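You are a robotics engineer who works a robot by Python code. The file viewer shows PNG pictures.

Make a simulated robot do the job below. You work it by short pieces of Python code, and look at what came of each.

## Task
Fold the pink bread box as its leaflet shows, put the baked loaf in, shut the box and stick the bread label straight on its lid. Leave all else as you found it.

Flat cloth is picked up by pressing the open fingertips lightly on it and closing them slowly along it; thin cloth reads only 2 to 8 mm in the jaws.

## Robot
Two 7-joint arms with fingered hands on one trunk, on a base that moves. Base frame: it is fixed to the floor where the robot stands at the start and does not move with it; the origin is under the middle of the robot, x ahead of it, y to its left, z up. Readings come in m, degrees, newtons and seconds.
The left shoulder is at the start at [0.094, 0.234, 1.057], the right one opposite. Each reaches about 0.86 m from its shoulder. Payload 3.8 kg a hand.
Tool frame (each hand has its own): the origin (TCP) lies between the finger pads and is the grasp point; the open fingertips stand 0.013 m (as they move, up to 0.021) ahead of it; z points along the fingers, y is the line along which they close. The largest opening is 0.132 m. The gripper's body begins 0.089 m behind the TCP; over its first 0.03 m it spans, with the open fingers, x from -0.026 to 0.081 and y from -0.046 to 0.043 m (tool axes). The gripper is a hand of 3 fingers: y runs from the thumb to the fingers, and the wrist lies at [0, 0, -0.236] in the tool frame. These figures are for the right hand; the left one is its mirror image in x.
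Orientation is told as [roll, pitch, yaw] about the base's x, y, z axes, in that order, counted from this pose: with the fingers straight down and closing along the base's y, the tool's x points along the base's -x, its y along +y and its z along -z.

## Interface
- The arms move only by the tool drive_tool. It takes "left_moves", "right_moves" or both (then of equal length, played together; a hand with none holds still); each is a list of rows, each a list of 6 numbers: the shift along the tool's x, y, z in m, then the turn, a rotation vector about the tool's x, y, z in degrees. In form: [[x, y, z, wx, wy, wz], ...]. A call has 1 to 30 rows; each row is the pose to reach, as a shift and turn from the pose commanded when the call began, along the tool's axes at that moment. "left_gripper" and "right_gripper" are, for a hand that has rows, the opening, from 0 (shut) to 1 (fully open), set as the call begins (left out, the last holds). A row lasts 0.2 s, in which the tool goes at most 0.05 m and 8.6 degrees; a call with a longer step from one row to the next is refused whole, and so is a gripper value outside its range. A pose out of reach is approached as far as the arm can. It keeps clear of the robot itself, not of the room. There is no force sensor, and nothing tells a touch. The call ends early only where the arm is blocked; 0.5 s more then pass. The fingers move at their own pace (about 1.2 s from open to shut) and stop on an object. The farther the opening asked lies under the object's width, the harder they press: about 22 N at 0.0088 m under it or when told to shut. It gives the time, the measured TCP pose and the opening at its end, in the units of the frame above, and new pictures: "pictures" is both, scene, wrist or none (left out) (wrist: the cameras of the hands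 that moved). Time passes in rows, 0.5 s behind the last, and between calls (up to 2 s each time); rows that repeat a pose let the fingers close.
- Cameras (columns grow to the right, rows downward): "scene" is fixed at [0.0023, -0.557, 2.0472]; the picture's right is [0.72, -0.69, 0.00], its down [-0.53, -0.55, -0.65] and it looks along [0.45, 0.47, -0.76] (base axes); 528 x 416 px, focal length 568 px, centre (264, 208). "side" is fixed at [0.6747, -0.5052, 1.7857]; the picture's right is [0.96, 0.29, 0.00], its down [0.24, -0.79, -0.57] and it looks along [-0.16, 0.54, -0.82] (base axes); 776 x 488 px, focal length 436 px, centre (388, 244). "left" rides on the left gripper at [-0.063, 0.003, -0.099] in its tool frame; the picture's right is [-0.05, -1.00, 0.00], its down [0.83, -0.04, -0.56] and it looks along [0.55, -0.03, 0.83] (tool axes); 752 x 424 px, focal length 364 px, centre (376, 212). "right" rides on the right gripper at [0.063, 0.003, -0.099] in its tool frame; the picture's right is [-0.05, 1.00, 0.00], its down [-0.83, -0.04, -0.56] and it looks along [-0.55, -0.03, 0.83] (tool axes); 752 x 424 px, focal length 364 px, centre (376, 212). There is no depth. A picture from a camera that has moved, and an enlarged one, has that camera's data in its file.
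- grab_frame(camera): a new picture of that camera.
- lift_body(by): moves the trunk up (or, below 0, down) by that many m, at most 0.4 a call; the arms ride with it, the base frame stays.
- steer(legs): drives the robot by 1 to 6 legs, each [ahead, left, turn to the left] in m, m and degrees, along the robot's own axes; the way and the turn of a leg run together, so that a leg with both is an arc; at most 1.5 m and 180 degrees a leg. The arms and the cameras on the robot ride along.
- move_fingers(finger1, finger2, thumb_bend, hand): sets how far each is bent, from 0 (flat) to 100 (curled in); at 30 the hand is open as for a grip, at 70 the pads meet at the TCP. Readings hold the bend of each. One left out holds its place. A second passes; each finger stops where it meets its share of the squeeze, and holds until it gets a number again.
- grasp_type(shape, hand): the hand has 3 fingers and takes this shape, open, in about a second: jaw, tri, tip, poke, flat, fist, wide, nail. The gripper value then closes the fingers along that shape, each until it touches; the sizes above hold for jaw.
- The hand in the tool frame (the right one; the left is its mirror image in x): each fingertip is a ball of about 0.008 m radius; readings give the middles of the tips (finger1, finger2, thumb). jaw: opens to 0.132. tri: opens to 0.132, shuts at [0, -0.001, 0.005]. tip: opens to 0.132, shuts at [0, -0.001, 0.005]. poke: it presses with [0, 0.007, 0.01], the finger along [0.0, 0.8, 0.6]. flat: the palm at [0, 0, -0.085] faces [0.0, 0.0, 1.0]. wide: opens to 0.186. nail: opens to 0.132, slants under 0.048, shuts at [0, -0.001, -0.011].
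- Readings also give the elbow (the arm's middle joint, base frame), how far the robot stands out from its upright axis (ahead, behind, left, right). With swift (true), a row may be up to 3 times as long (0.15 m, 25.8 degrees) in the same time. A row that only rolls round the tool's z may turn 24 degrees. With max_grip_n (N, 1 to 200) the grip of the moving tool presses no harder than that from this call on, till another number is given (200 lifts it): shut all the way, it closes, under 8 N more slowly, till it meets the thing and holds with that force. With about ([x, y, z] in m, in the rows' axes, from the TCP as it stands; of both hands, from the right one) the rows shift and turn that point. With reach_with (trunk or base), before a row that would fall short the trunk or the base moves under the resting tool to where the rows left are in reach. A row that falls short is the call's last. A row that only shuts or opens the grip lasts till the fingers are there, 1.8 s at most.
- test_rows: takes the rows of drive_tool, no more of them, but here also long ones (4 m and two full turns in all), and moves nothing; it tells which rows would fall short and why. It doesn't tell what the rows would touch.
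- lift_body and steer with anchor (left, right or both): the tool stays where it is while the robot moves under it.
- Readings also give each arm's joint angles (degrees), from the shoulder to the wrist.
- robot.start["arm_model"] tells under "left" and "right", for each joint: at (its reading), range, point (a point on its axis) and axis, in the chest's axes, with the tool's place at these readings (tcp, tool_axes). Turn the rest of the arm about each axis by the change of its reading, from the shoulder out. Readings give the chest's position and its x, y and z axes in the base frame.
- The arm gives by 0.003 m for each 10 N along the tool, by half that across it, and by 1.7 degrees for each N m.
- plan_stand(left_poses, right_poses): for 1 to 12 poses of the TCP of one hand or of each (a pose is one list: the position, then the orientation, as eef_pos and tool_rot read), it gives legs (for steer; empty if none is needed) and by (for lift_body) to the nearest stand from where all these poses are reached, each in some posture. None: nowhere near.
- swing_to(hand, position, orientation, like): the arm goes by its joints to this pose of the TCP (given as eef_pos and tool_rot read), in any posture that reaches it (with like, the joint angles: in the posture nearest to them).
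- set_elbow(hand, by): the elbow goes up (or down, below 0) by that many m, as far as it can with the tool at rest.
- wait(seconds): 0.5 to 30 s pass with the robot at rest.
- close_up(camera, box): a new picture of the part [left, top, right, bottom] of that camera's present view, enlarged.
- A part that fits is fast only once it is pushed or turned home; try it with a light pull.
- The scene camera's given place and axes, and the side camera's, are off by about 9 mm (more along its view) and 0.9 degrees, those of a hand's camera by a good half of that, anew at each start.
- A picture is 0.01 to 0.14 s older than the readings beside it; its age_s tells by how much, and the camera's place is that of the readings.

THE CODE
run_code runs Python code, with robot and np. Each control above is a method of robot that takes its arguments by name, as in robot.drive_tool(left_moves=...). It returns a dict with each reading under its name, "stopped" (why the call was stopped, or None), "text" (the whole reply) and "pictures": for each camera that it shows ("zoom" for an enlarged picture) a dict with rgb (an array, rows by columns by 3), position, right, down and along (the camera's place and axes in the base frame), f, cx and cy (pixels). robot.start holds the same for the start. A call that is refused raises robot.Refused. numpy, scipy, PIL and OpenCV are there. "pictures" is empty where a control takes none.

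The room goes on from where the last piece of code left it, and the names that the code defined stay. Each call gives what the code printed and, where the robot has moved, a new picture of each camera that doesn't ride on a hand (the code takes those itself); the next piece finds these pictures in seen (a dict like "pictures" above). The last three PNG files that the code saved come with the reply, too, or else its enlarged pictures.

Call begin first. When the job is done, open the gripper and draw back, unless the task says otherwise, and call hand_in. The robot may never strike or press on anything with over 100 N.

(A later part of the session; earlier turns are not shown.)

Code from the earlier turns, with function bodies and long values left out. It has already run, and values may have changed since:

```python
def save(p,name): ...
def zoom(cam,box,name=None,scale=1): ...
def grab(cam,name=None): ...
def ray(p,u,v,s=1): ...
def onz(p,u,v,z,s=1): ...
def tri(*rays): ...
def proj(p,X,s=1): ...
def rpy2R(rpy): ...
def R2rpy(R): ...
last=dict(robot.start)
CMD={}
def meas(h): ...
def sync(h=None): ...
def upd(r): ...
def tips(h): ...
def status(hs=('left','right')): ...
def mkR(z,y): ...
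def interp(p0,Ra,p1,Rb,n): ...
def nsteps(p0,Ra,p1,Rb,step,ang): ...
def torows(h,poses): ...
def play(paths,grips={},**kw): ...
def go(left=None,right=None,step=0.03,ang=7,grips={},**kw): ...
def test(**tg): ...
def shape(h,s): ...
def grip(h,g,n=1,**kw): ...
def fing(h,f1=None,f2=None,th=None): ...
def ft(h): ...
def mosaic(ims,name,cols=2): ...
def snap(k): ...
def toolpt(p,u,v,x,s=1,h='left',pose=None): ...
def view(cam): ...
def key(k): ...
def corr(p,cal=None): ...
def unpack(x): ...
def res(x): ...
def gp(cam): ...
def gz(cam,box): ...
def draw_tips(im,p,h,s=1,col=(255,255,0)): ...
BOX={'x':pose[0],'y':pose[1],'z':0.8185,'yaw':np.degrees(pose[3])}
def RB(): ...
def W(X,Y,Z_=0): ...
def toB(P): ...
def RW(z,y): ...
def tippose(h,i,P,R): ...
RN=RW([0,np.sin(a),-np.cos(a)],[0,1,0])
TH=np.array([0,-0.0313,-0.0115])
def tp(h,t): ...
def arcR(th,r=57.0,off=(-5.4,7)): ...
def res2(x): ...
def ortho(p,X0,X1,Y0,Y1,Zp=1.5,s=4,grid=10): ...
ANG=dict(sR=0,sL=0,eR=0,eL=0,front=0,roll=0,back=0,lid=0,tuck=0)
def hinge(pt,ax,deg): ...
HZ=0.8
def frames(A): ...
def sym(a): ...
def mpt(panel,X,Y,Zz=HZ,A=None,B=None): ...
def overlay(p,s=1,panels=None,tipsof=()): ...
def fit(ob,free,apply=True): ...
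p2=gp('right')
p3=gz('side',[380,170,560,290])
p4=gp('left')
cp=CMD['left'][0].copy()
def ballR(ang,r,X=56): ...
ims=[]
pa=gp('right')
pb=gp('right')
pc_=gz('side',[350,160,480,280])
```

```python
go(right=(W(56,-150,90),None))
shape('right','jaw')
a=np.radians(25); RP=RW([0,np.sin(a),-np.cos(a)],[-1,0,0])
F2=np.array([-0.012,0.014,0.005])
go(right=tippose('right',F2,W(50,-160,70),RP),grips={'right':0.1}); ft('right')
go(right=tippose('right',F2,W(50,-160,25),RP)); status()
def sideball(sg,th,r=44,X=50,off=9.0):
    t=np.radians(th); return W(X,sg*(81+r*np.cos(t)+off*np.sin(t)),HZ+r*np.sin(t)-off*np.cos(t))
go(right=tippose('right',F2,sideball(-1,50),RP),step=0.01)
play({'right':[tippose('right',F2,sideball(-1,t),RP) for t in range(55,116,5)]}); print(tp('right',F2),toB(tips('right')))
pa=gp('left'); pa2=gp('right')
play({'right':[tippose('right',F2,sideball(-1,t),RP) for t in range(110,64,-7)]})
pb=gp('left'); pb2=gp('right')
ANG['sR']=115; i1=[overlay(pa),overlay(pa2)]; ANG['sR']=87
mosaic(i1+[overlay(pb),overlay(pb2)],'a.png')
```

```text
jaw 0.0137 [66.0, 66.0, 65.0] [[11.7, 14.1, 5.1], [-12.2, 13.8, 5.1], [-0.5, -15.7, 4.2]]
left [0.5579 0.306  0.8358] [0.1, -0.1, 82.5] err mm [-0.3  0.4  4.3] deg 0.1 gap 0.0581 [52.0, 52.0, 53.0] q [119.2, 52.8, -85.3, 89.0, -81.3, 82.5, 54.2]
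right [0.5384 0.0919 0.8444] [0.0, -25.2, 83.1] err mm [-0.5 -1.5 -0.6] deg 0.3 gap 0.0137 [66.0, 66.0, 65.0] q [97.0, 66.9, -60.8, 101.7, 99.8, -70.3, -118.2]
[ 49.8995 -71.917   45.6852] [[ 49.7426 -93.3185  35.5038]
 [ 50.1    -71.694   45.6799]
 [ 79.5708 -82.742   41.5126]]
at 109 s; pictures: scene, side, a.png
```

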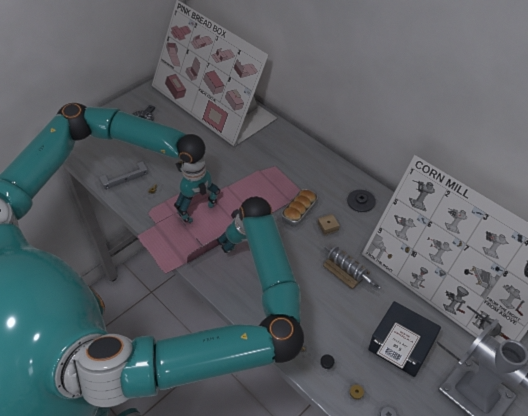

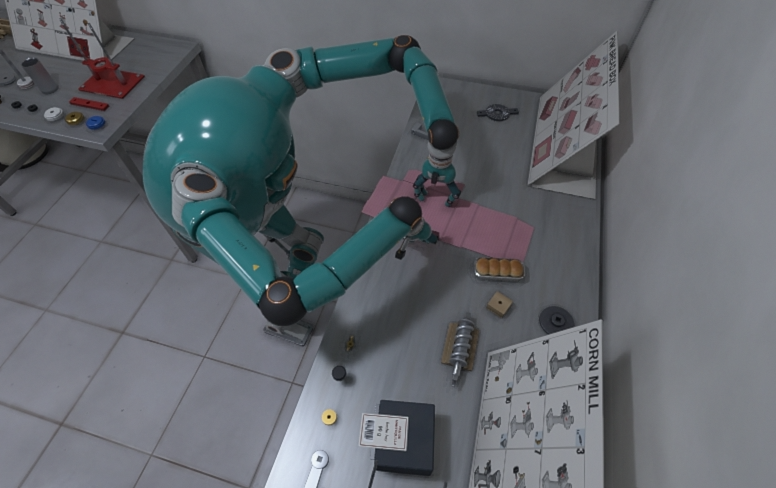

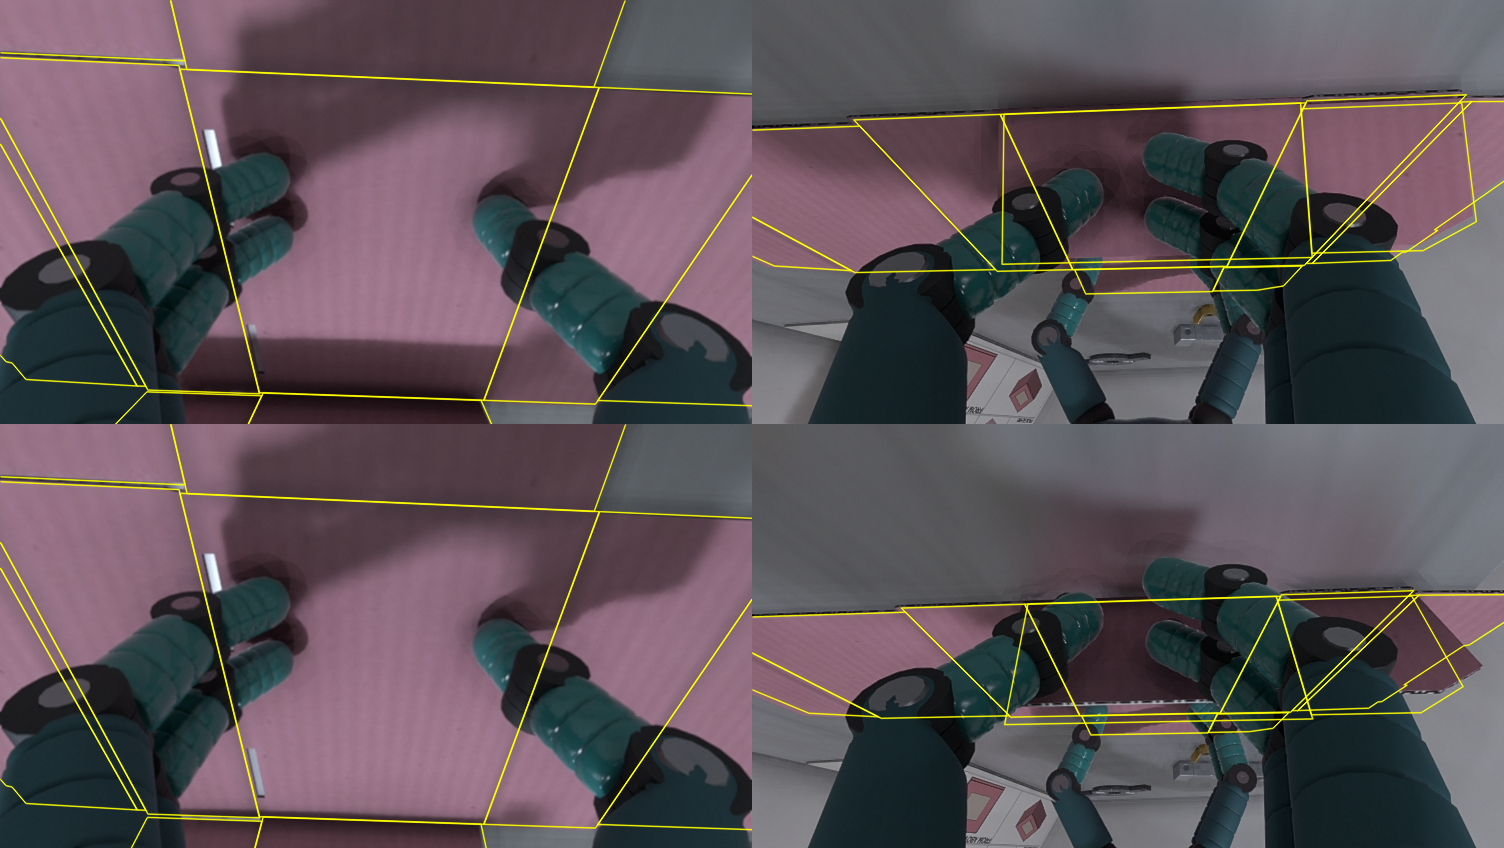

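```python
fit([(pb2,('eR',-61.3,-128),(1481-752,665-424))],['sR'],apply=False)
go(right=tippose('right',F2,W(50,-150,60),RP))
pb2=gp('right'); pc_=gz('scene',[150,190,260,280])
mosaic([overlay(pb2),overlay(pc_)],'a.png'); save(pb2,'b.png')
```

```text
{'sR': 72.4} res mm [1.3 1.1]
at 110 s; pictures: scene, side, a.png, b.png
```

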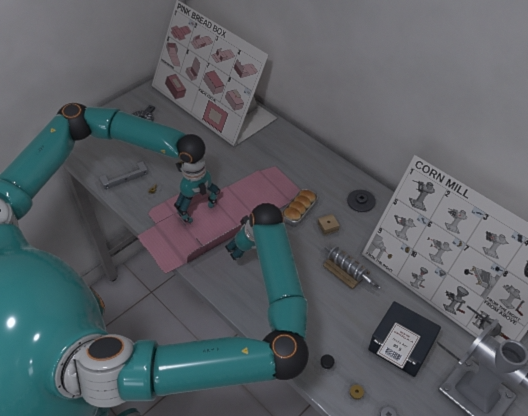

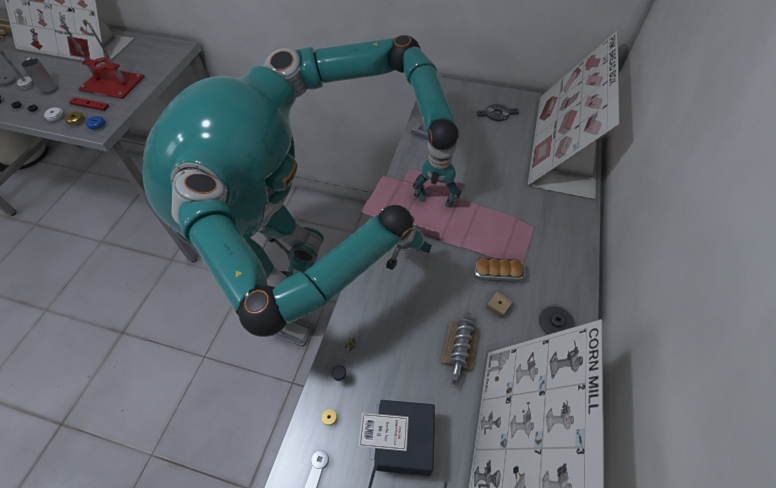

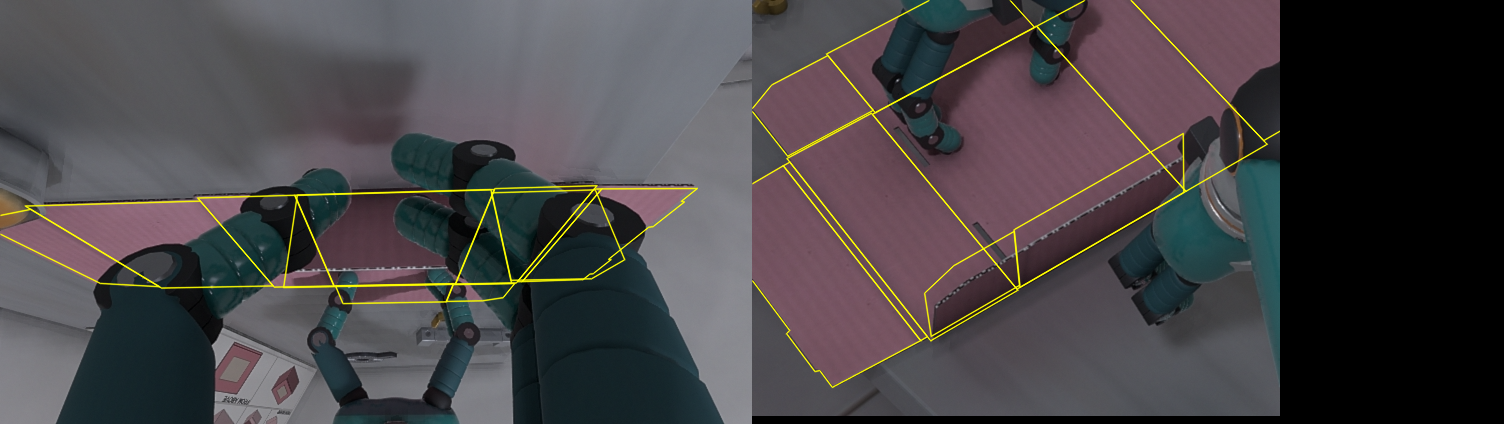

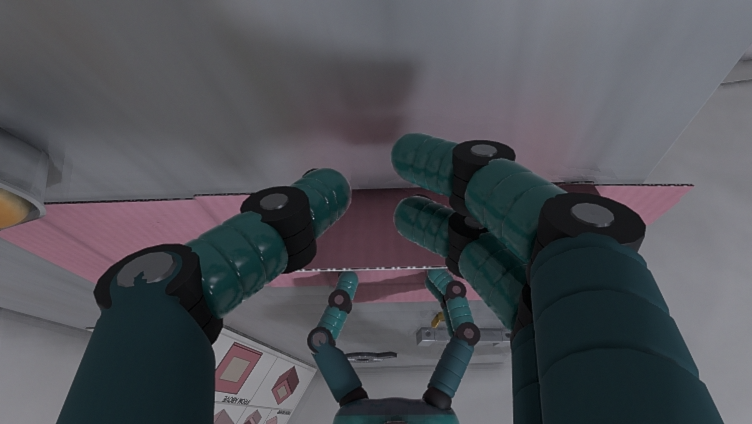

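```python
fit([(pb2,('sR',-2,-139.6,113,-139.6),(370,268.5)),(pc_,('sR',-2,-139.6,113,-139.6),(1100-752,205))],['sR'])
go(right=tippose('right',F2,sideball(-1,65),RP))
play({'right':[tippose('right',F2,sideball(-1,t),RP) for t in list(range(72,139,6))+[138]*5]}); print(tp('right',F2),toB(tips('right')))
pa2=gp('right')
play({'right':[tippose('right',F2,sideball(-1,t),RP) for t in range(130,64,-7)]})
go(right=tippose('right',F2,W(50,-150,60),RP))
pb2=gp('right'); pc_=gz('scene',[150,190,260,280])
ANG['sR']=138; i1=[overlay(pa2)]; ANG['sR']=90
mosaic(i1+[overlay(pb2),overlay(pc_),pc_['rgb']],'a.png')
```

```text
{'sR': 73.4} res mm [-1.4  0.9]
[ 50.8199 -55.5658  38.9858] [[ 50.6259 -76.9491  28.7669]
 [ 50.7199 -55.4699  39.2519]
 [ 80.4708 -66.4574  34.8413]]
at 118 s; pictures: scene, side, a.png
```

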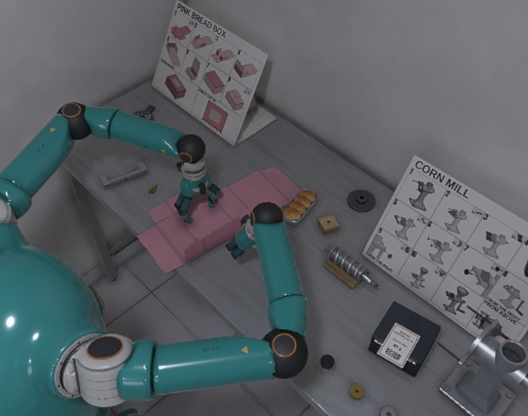

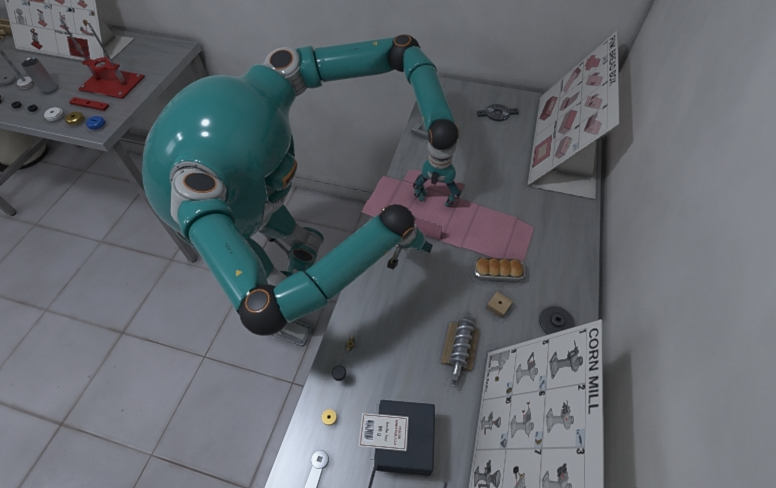

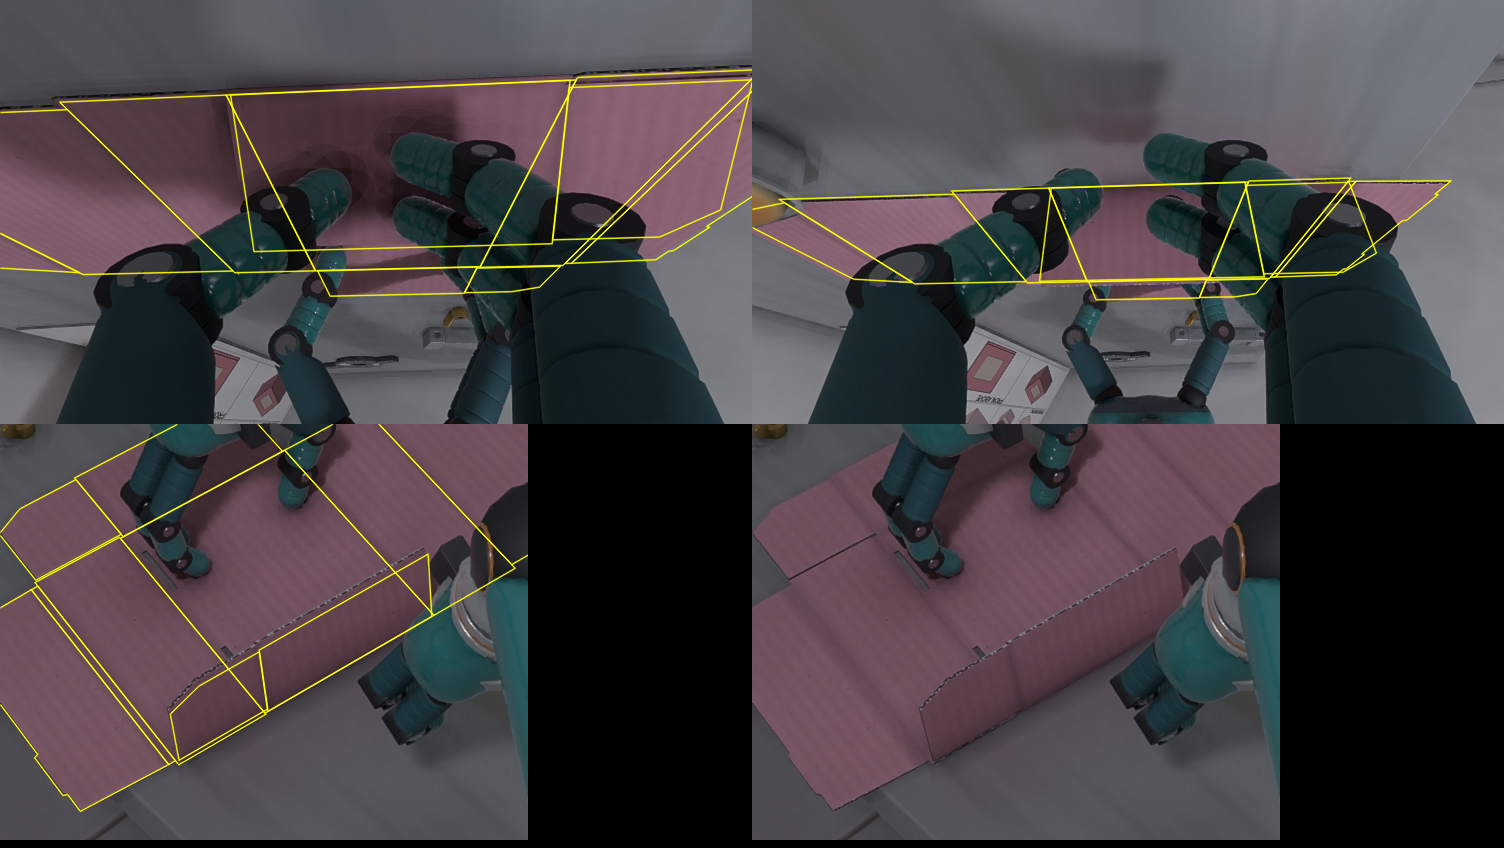

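```python
fit([(pb2,('sR',-2,-139.6,113,-139.6),(1150-752,283.5)),(pc_,('sR',113,-139.6),(1175-752,548-424))],['sR'])
go(left=(W(57,45,30),None),step=0.01); go(left=(W(57,130,110),None))
shape('left','nail'); 
a=np.radians(6); RNL=RW([0,-np.sin(a),-np.cos(a)],[0,1,0])
FN=np.array([0,0.0295,-0.011])
go(left=tippose('left',FN,W(60,156,70),RNL),grips={'left':0.33}); ft('left')
go(right=(W(57,-130,110),None))
RH=RW([0,0,-1],[-1,0,0])
go(right=(W(57,-38,100),RH),grips={'right':0.45})
go(right=(W(57,-38,25),RH)); go(right=(W(57,-38,11),RH),step=0.004); status()
pa=gp('left'); pb=gp('right'); pc_=gz('side',[380,160,560,280])
mosaic([overlay(pa),overlay(pb),overlay(pc_)],'a.png')
```

```text
{'sR': 95.7} res mm [ 0.5 -0.3  0.1]
nail 0.0418 [61.0, 61.0, 42.0] [[-12.2, 28.5, -10.9], [12.4, 30.1, -11.5], [1.0, -31.2, -11.8]]
left [0.5679 0.3909 0.8817] [-5.7, 0.0, -6.6] err mm [-2.1  0.6 -0.9] deg 0.3 gap 0.0418 [61.0, 61.0, 42.0] q [111.3, 65.3, -72.8, 89.0, -79.4, 87.6, -47.3]
right [0.5482 0.2294 0.8361] [0.3, -0.3, 83.2] err mm [0.4 1.1 4.6] deg 0.4 gap 0.0594 [52.0, 52.0, 52.0] q [115.7, 31.6, -75.4, 75.4, 91.4, -89.1, -104.5]
at 129 s; pictures: scene, side, a.png
```

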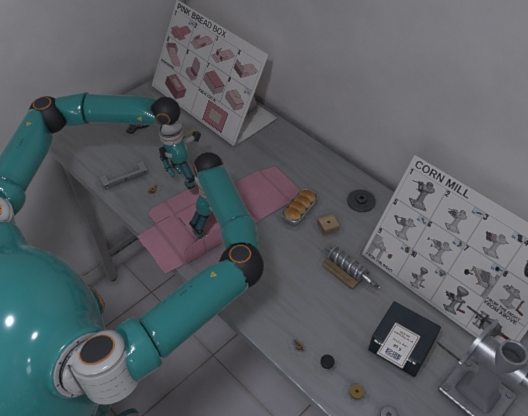

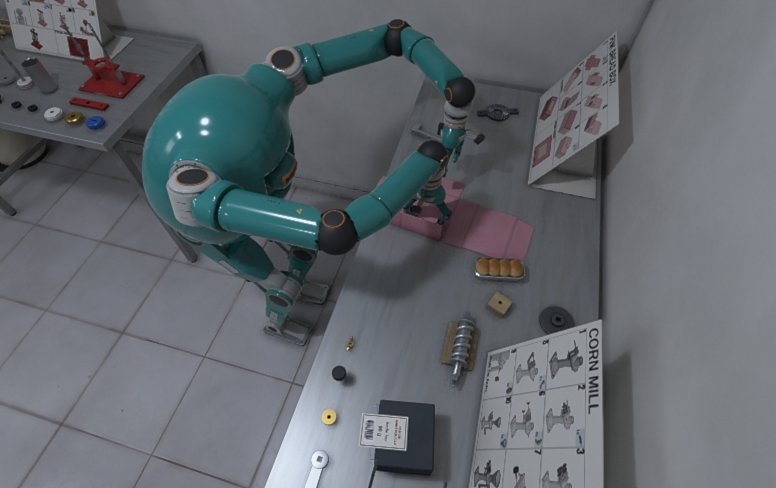

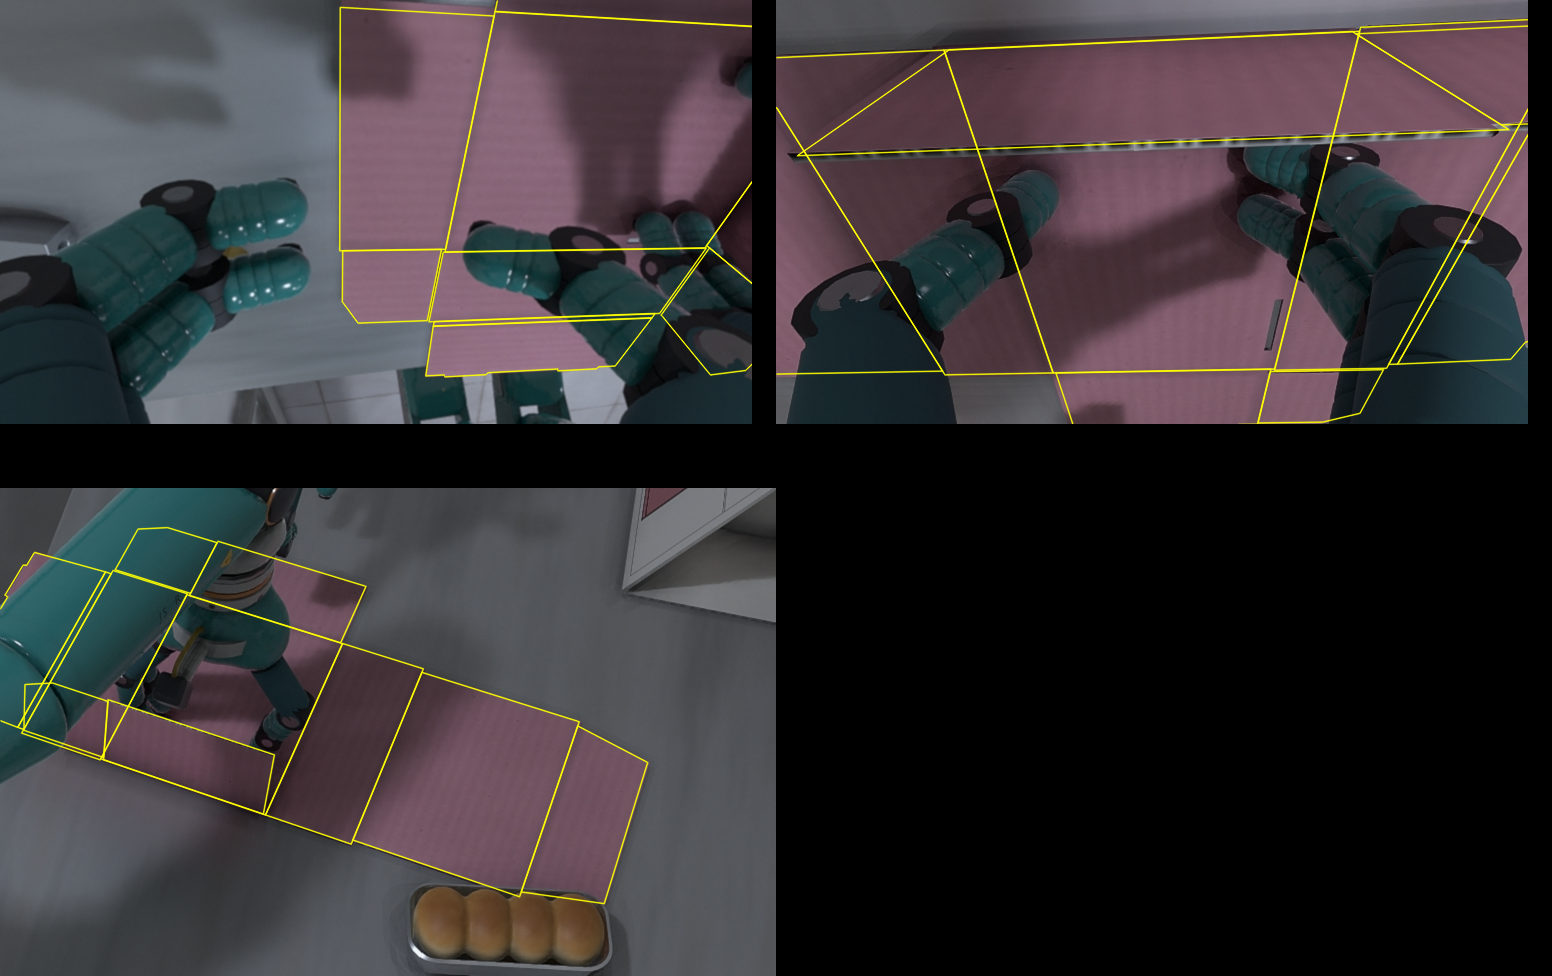

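```python
go(left=tippose('left',FN,W(60,153,16),RNL))
go(left=tippose('left',FN,W(60,152,7.5),RNL),step=0.004); print(tp('left',FN),toB(tips('left')))
go(left=tippose('left',FN,W(60,141.5,7.5),RNL),step=0.003); print(tp('left',FN),toB(tips('left')),last['left_finger_gap']); status()
def ballL(ang,r,X=60): t=np.radians(ang); return W(X,81+r*np.cos(t),HZ+r*np.sin(t))
ims=[gp('left')['rgb']]
for a0,a1 in [(9,21),(24,36)]:
    play({'left':[tippose('left',FN,ballL(t,62),RNL) for t in range(a0,a1+1,3)]}); q=tp('left',FN); print(q,np.hypot(q[1]-81,q[2]),last['left_finger_gap'])
    ims.append(gp('left')['rgb'])
mosaic(ims,'a.png'); status()
```

```text
[ 58.8622 152.9796   6.9625] [[ 71.0647 152.0061   6.9854]
 [ 46.4598 153.5951   7.3777]
 [ 58.0056  92.6688  13.8908]]
[ 59.2256 142.2341   7.0157] [[ 71.2236 143.1506   6.8477]
 [ 46.8223 143.5952   6.855 ]
 [ 58.3693  81.9112  13.8387]] 0.0441
left [0.5677 0.3768 0.8195] [-5.7, -0.1, -6.6] err mm [-0.6  0.9 -0.6] deg 0.3 gap 0.0441 [60.0, 60.0, 42.0] q [105.9, 62.2, -74.5, 89.7, -84.0, 81.8, -45.5]
right [0.5481 0.2296 0.8363] [0.4, -0.2, 83.3] err mm [0.3 1.3 4.8] deg 0.4 gap 0.0596 [52.0, 52.0, 52.0] q [115.8, 31.5, -75.5, 75.2, 91.5, -89.3, -104.7]
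[ 59.3325 139.6425  23.8625] 63.3116390937015 0.0431
[ 59.7726 133.2376  36.4156] 63.67783243859248 0.0439
left [0.5672 0.3678 0.8489] [-5.7, -0.2, -6.6] err mm [ 0.1  2.1 -1. ] deg 0.4 gap 0.0439 [62.0, 59.0, 42.0] q [108.6, 62.0, -73.2, 89.8, -82.5, 84.8, -44.4]
right [0.5482 0.2293 0.8362] [0.3, 0.0, 83.4] err mm [0.4 1.  4.7] deg 0.3 gap 0.0597 [52.0, 52.0, 52.0] q [115.8, 31.4, -75.5, 75.2, 91.5, -89.4, -104.7]
at 135 s; pictures: scene, side, a.png
```

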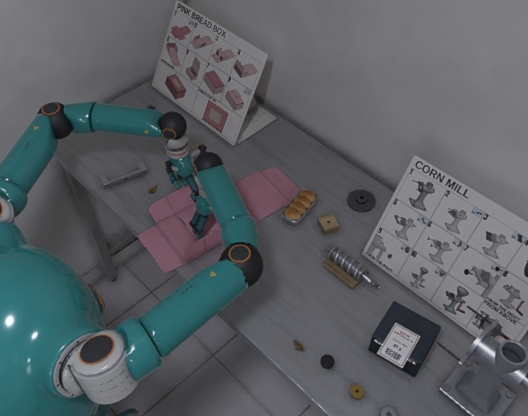

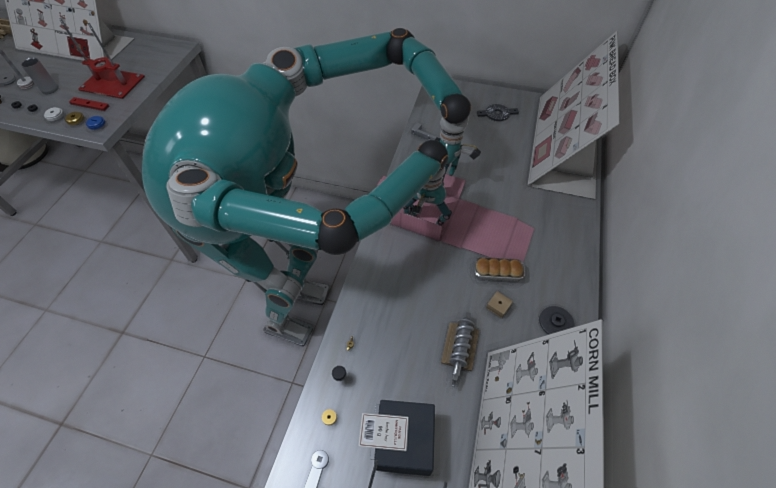

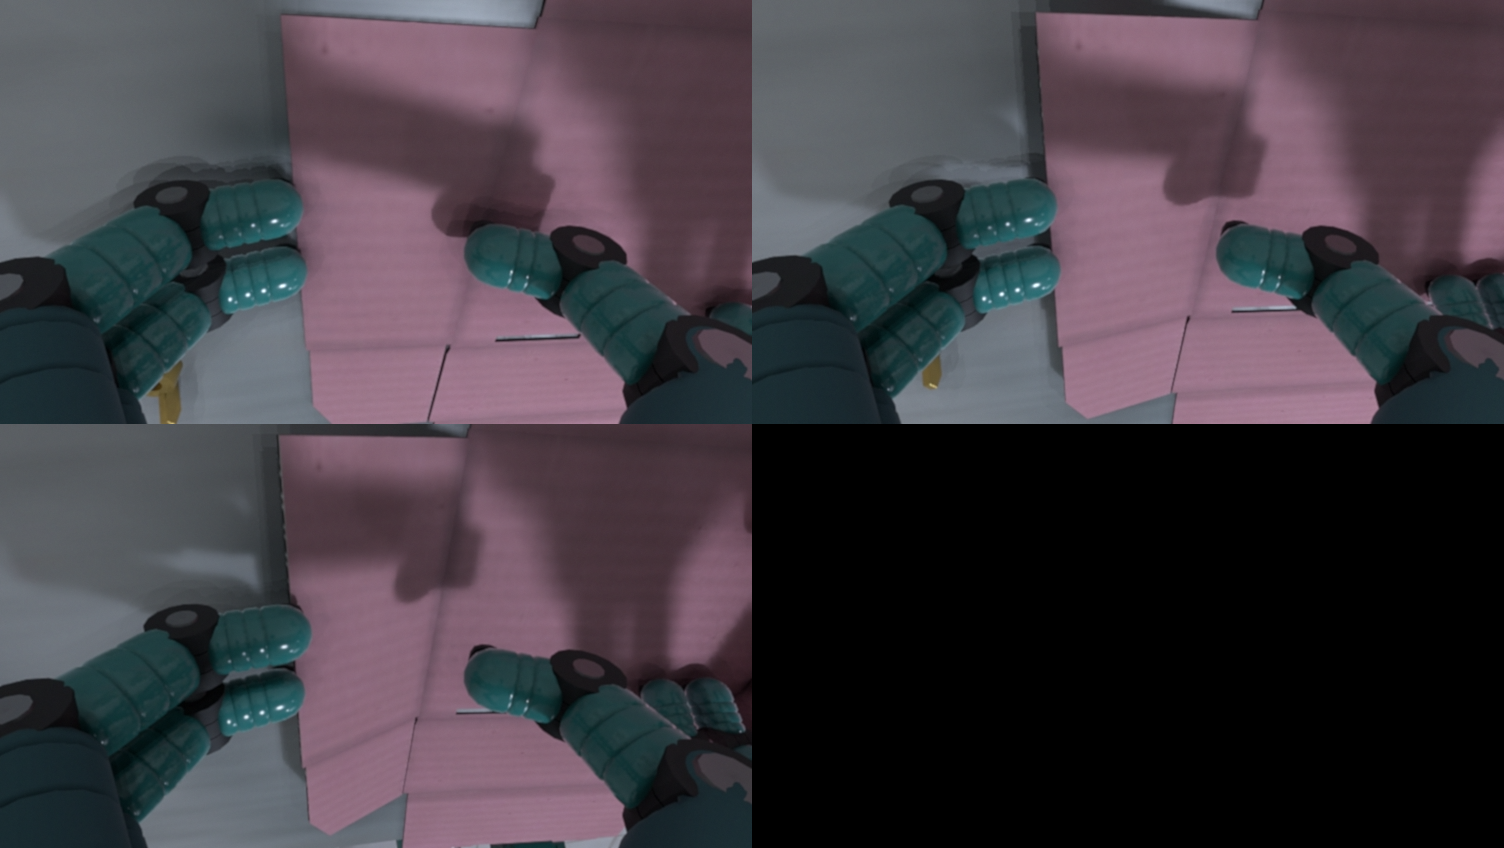

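```python
def RNLt(d): a=np.radians(d); return RW([0,-np.sin(a),-np.cos(a)],[0,1,0])
play({'left':[tippose('left',FN,ballL(t,62),RNLt(6+(t-36)*0.4)) for t in range(39,67,3)]}); q=tp('left',FN); print(q,np.hypot(q[1]-81,q[2]),last['left_finger_gap'])
pa=gp('left')
play({'left':[tippose('left',FN,ballL(t,r),RNLt(18)) for t,r in [(66,65),(64,68),(60,70),(55,72),(48,76),(40,80),(35,88)]]})
pb=gp('left')
ANG['sL']=63; i1=overlay(pa); ANG['sL']=36
mosaic([i1,overlay(pb)],'a.png'); status()
```

```text
[ 59.9414 105.4375  58.2103] 63.13185213216217 0.0425
left [0.569  0.387  0.8703] [-18.1, 0.0, -6.9] err mm [-0.5  0.5 -0.1] deg 0.2 gap 0.0425 [61.0, 61.0, 42.0] q [103.7, 68.4, -67.5, 87.6, -72.6, 81.0, -54.5]
right [0.5483 0.2292 0.8363] [0.4, -0.2, 83.3] err mm [0.5 0.9 4.8] deg 0.4 gap 0.06 [52.0, 52.0, 52.0] q [115.5, 31.4, -75.6, 75.1, 91.4, -89.1, -104.8]
at 139 s; pictures: scene, side, a.png
```

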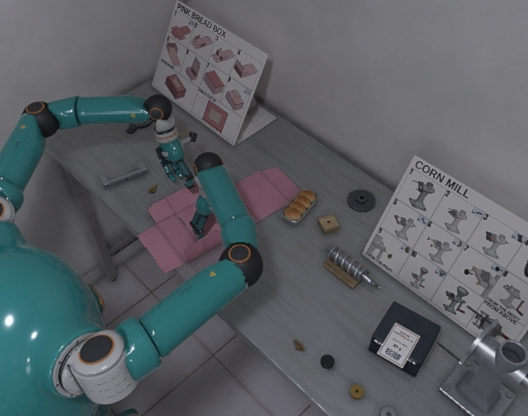

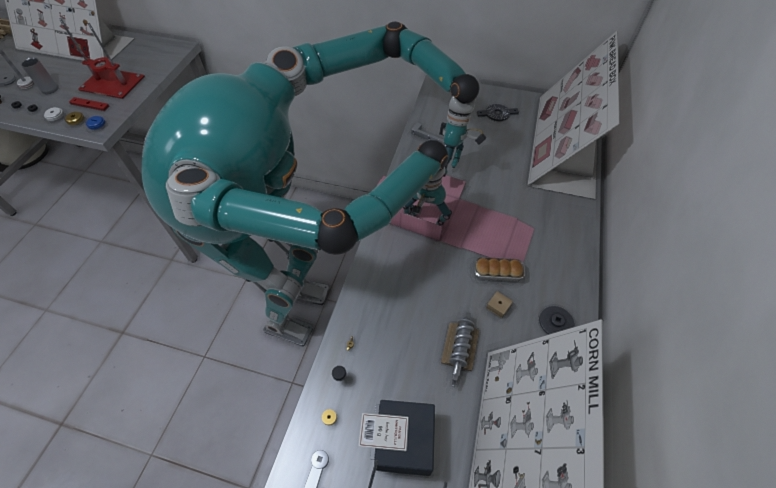

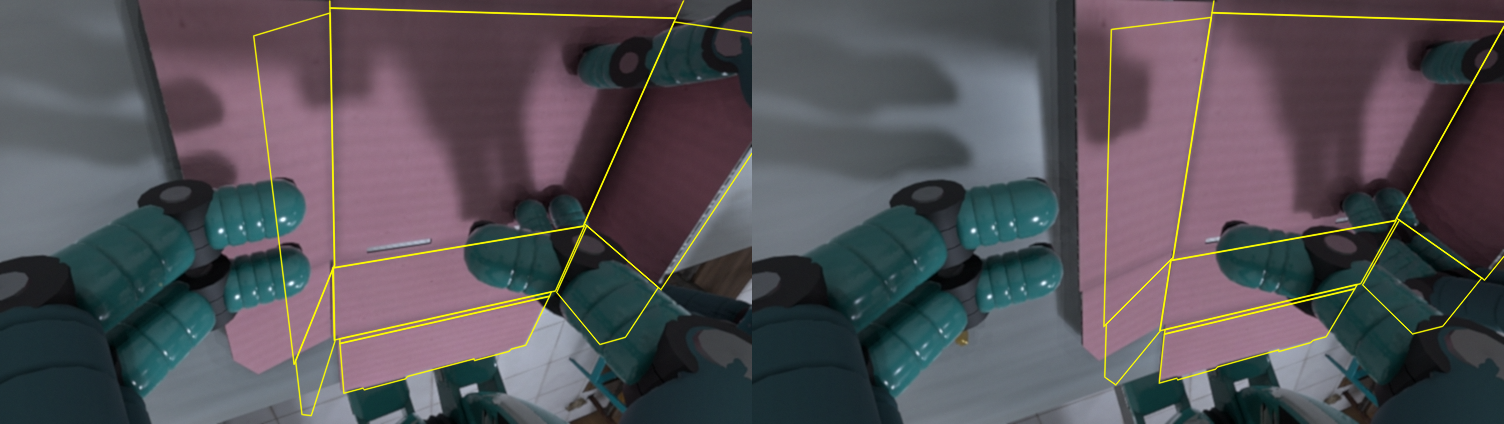

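```python
ANG['sL']=20
fit([(pb,('eL',-41.5,138),(1082-752,346)),(pb,('eL',-61.3,128),(1098-752,359)),(pb,('sL',-2,139.6,113,139.6),(1076-752,50)),(pa,('eL',-61.3,128),(256,373)),(pa,('sL',-2,139.6,113,139.6),(150,50))],['sL'])
```

```text
{'sL': 14.4} res mm [-1.7  1.4 -1.4  2.1 -3.8  1.4  0.4 -1.6]
at 139 s; pictures: none, as the robot has not moved
```

```python
go(left=tippose('left',FN,W(60,156,25),RNLt(8)))
go(left=tippose('left',FN,W(60,154,9),RNLt(8)),step=0.005)
go(left=tippose('left',FN,W(60,133,9),RNLt(8)),step=0.004); print(tp('left',FN),last['left_finger_gap'])
pa=gp('left')
play({'left':[tippose('left',FN,sideball(1,t,49,60),RNLt(8+(t-20)*0.2)) for t in range(24,73,4)]}); print(tp('left',FN),last['left_finger_gap'])
pb=gp('left')
ANG['sL']=20; i1=overlay(pa); ANG['sL']=72
mosaic([i1,overlay(pb)],'a.png'); status()
```

```text
[ 59.3815 134.036    7.7482] 0.0425
[ 58.4545 105.6801  44.0907] 0.0432
left [0.5624 0.3396 0.8633] [-18.1, 0.0, -6.8] err mm [-1.4  1.2 -0.7] deg 0.3 gap 0.0432 [60.0, 60.0, 42.0] q [104.0, 63.2, -67.1, 89.3, -75.5, 79.7, -47.9]
right [0.5486 0.2293 0.8363] [0.5, -0.1, 83.4] err mm [0.8 1.  4.8] deg 0.5 gap 0.06 [52.0, 52.0, 51.0] q [115.5, 31.3, -75.6, 75.0, 91.4, -89.1, -104.9]
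at 146 s; pictures: scene, side, a.png
```

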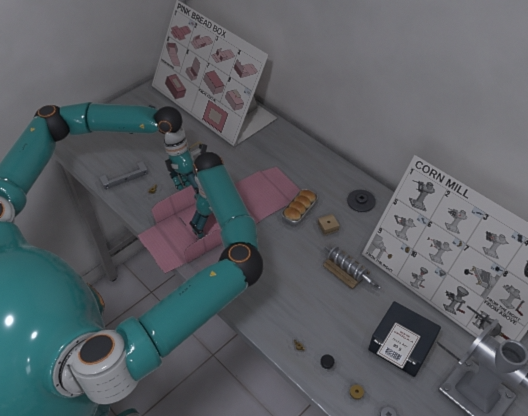

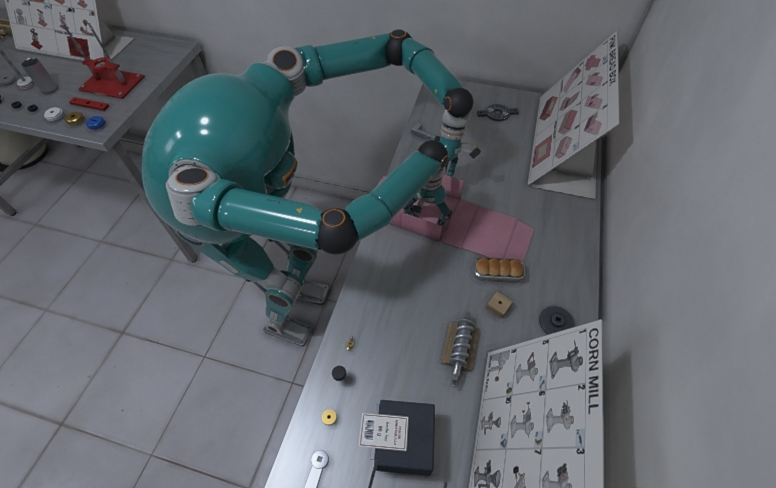

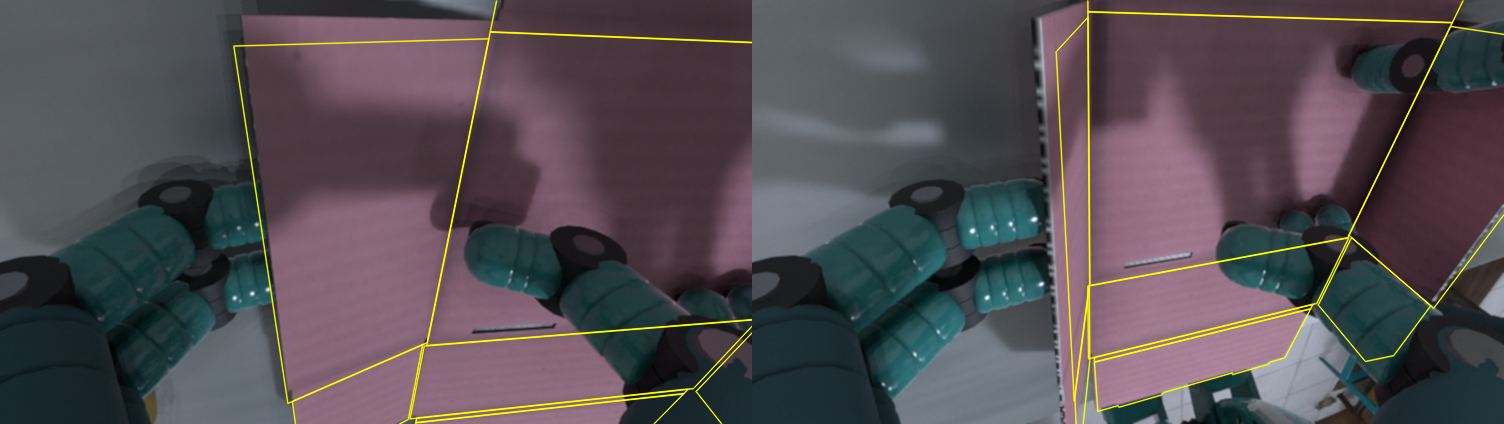

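```python
play({'left':[tippose('left',FN,sideball(1,t,49,60),RNLt(18)) for t in range(66,28,-6)]})
go(left=tippose('left',FN,W(60,158,24),RNLt(18))); go(left=tippose('left',FN,W(60,190,95),RNLt(18)))
shape('left','jaw')
a=np.radians(25); RPL=RW([0,-np.sin(a),-np.cos(a)],[-1,0,0])
F2L=np.array([0.012,0.014,0.005])
go(left=tippose('left',F2L,W(50,160,80),RPL),grips={'left':0.1}); ft('left'); status()
ANG['sL']=40
pa=gp('left'); pb=gp('right'); pc_=gz('side',[380,160,560,280]); pd=gz('scene',[130,170,260,280])
mosaic([overlay(pa),overlay(pb),overlay(pc_),overlay(pd)],'a.png')
```

```text
jaw 0.0124 [66.0, 66.0, 66.0] [[-11.4, 13.7, 4.8], [11.9, 13.8, 4.5], [0.8, -14.4, 3.2]]
left [0.5783 0.4378 0.8982] [-0.1, 25.0, 83.4] err mm [-1.2  0.8 -1.8] deg 0.2 gap 0.0124 [66.0, 66.0, 66.0] q [108.9, 75.3, -74.4, 80.8, -59.4, 80.2, 22.3]
right [0.5478 0.2299 0.836 ] [0.5, -0.1, 83.2] err mm [0.  1.6 4.5] deg 0.5 gap 0.0599 [52.0, 52.0, 51.0] q [116.1, 31.5, -75.1, 75.3, 91.5, -89.8, -104.4]
at 155 s; pictures: scene, side, a.png
```

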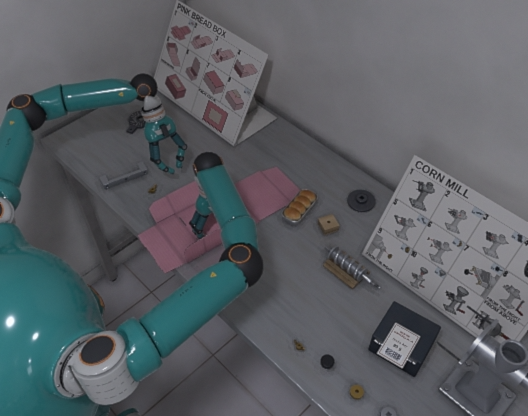

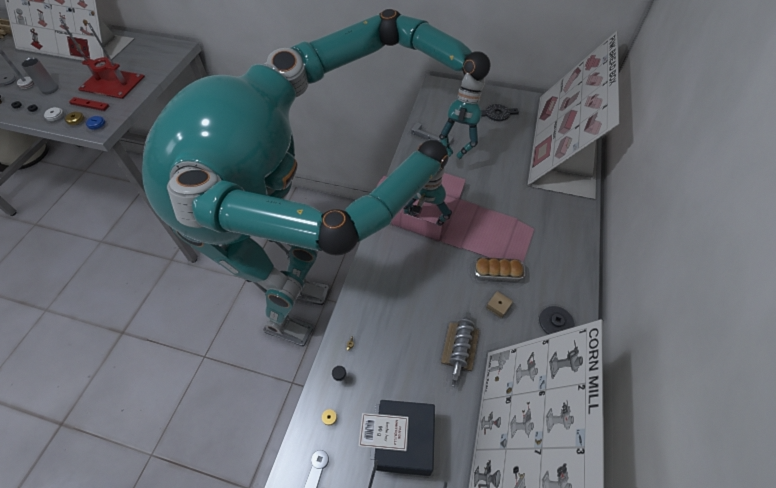

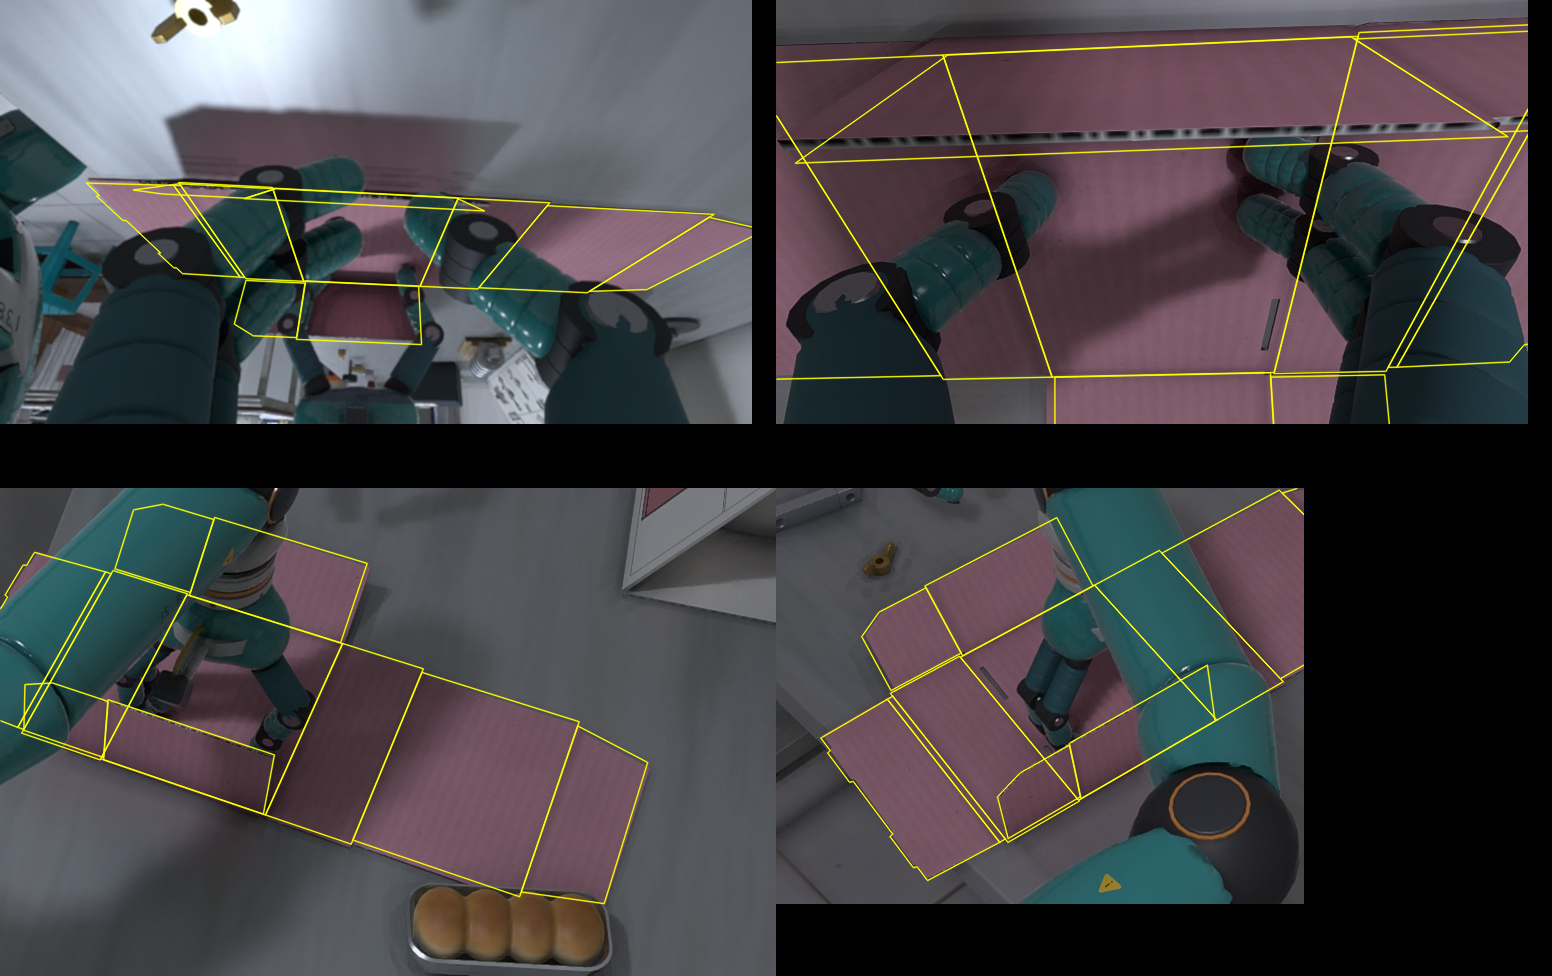

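```python
BOX['y']-=0.0015; BOX['yaw']-=0.2
go(left=tippose('left',F2L,W(55,160,25),RPL))
go(left=tippose('left',F2L,sideball(1,50,X=55),RPL),step=0.01)
play({'left':[tippose('left',F2L,sideball(1,t,X=55),RPL) for t in list(range(56,129,6))+[131]*5]}); q=tp('left',F2L); print(q,toB(tips('left')))
def ballang(q,sg): 
    y=sg*q[1]-81; z=q[2]-HZ; return np.degrees(np.arctan2(z,y)+np.arcsin(9/np.hypot(y,z)))
print(ballang(q,1),ballang(np.array([50.8,-55.5,39]),-1))
pa=gp('left')
play({'left':[tippose('left',F2L,sideball(1,t,X=55),RPL) for t in range(124,64,-7)]})
go(left=tippose('left',F2L,W(55,150,70),RPL))
ANG['sL']=130; i1=overlay(pa); ANG['sL']=90
pa=gp('left'); pb=gp('right'); pd=gz('scene',[130,170,230,250])
mosaic([i1,overlay(pa),overlay(pb),overlay(pd)],'a.png')
```

```text
[54.5649 58.3097 39.5956] [[53.5086 79.8695 29.7577]
 [54.7624 58.6124 40.0071]
 [82.9301 69.3361 36.5835]]
131.87360092785664 135.02511595344018
at 164 s; pictures: scene, side, a.png
```

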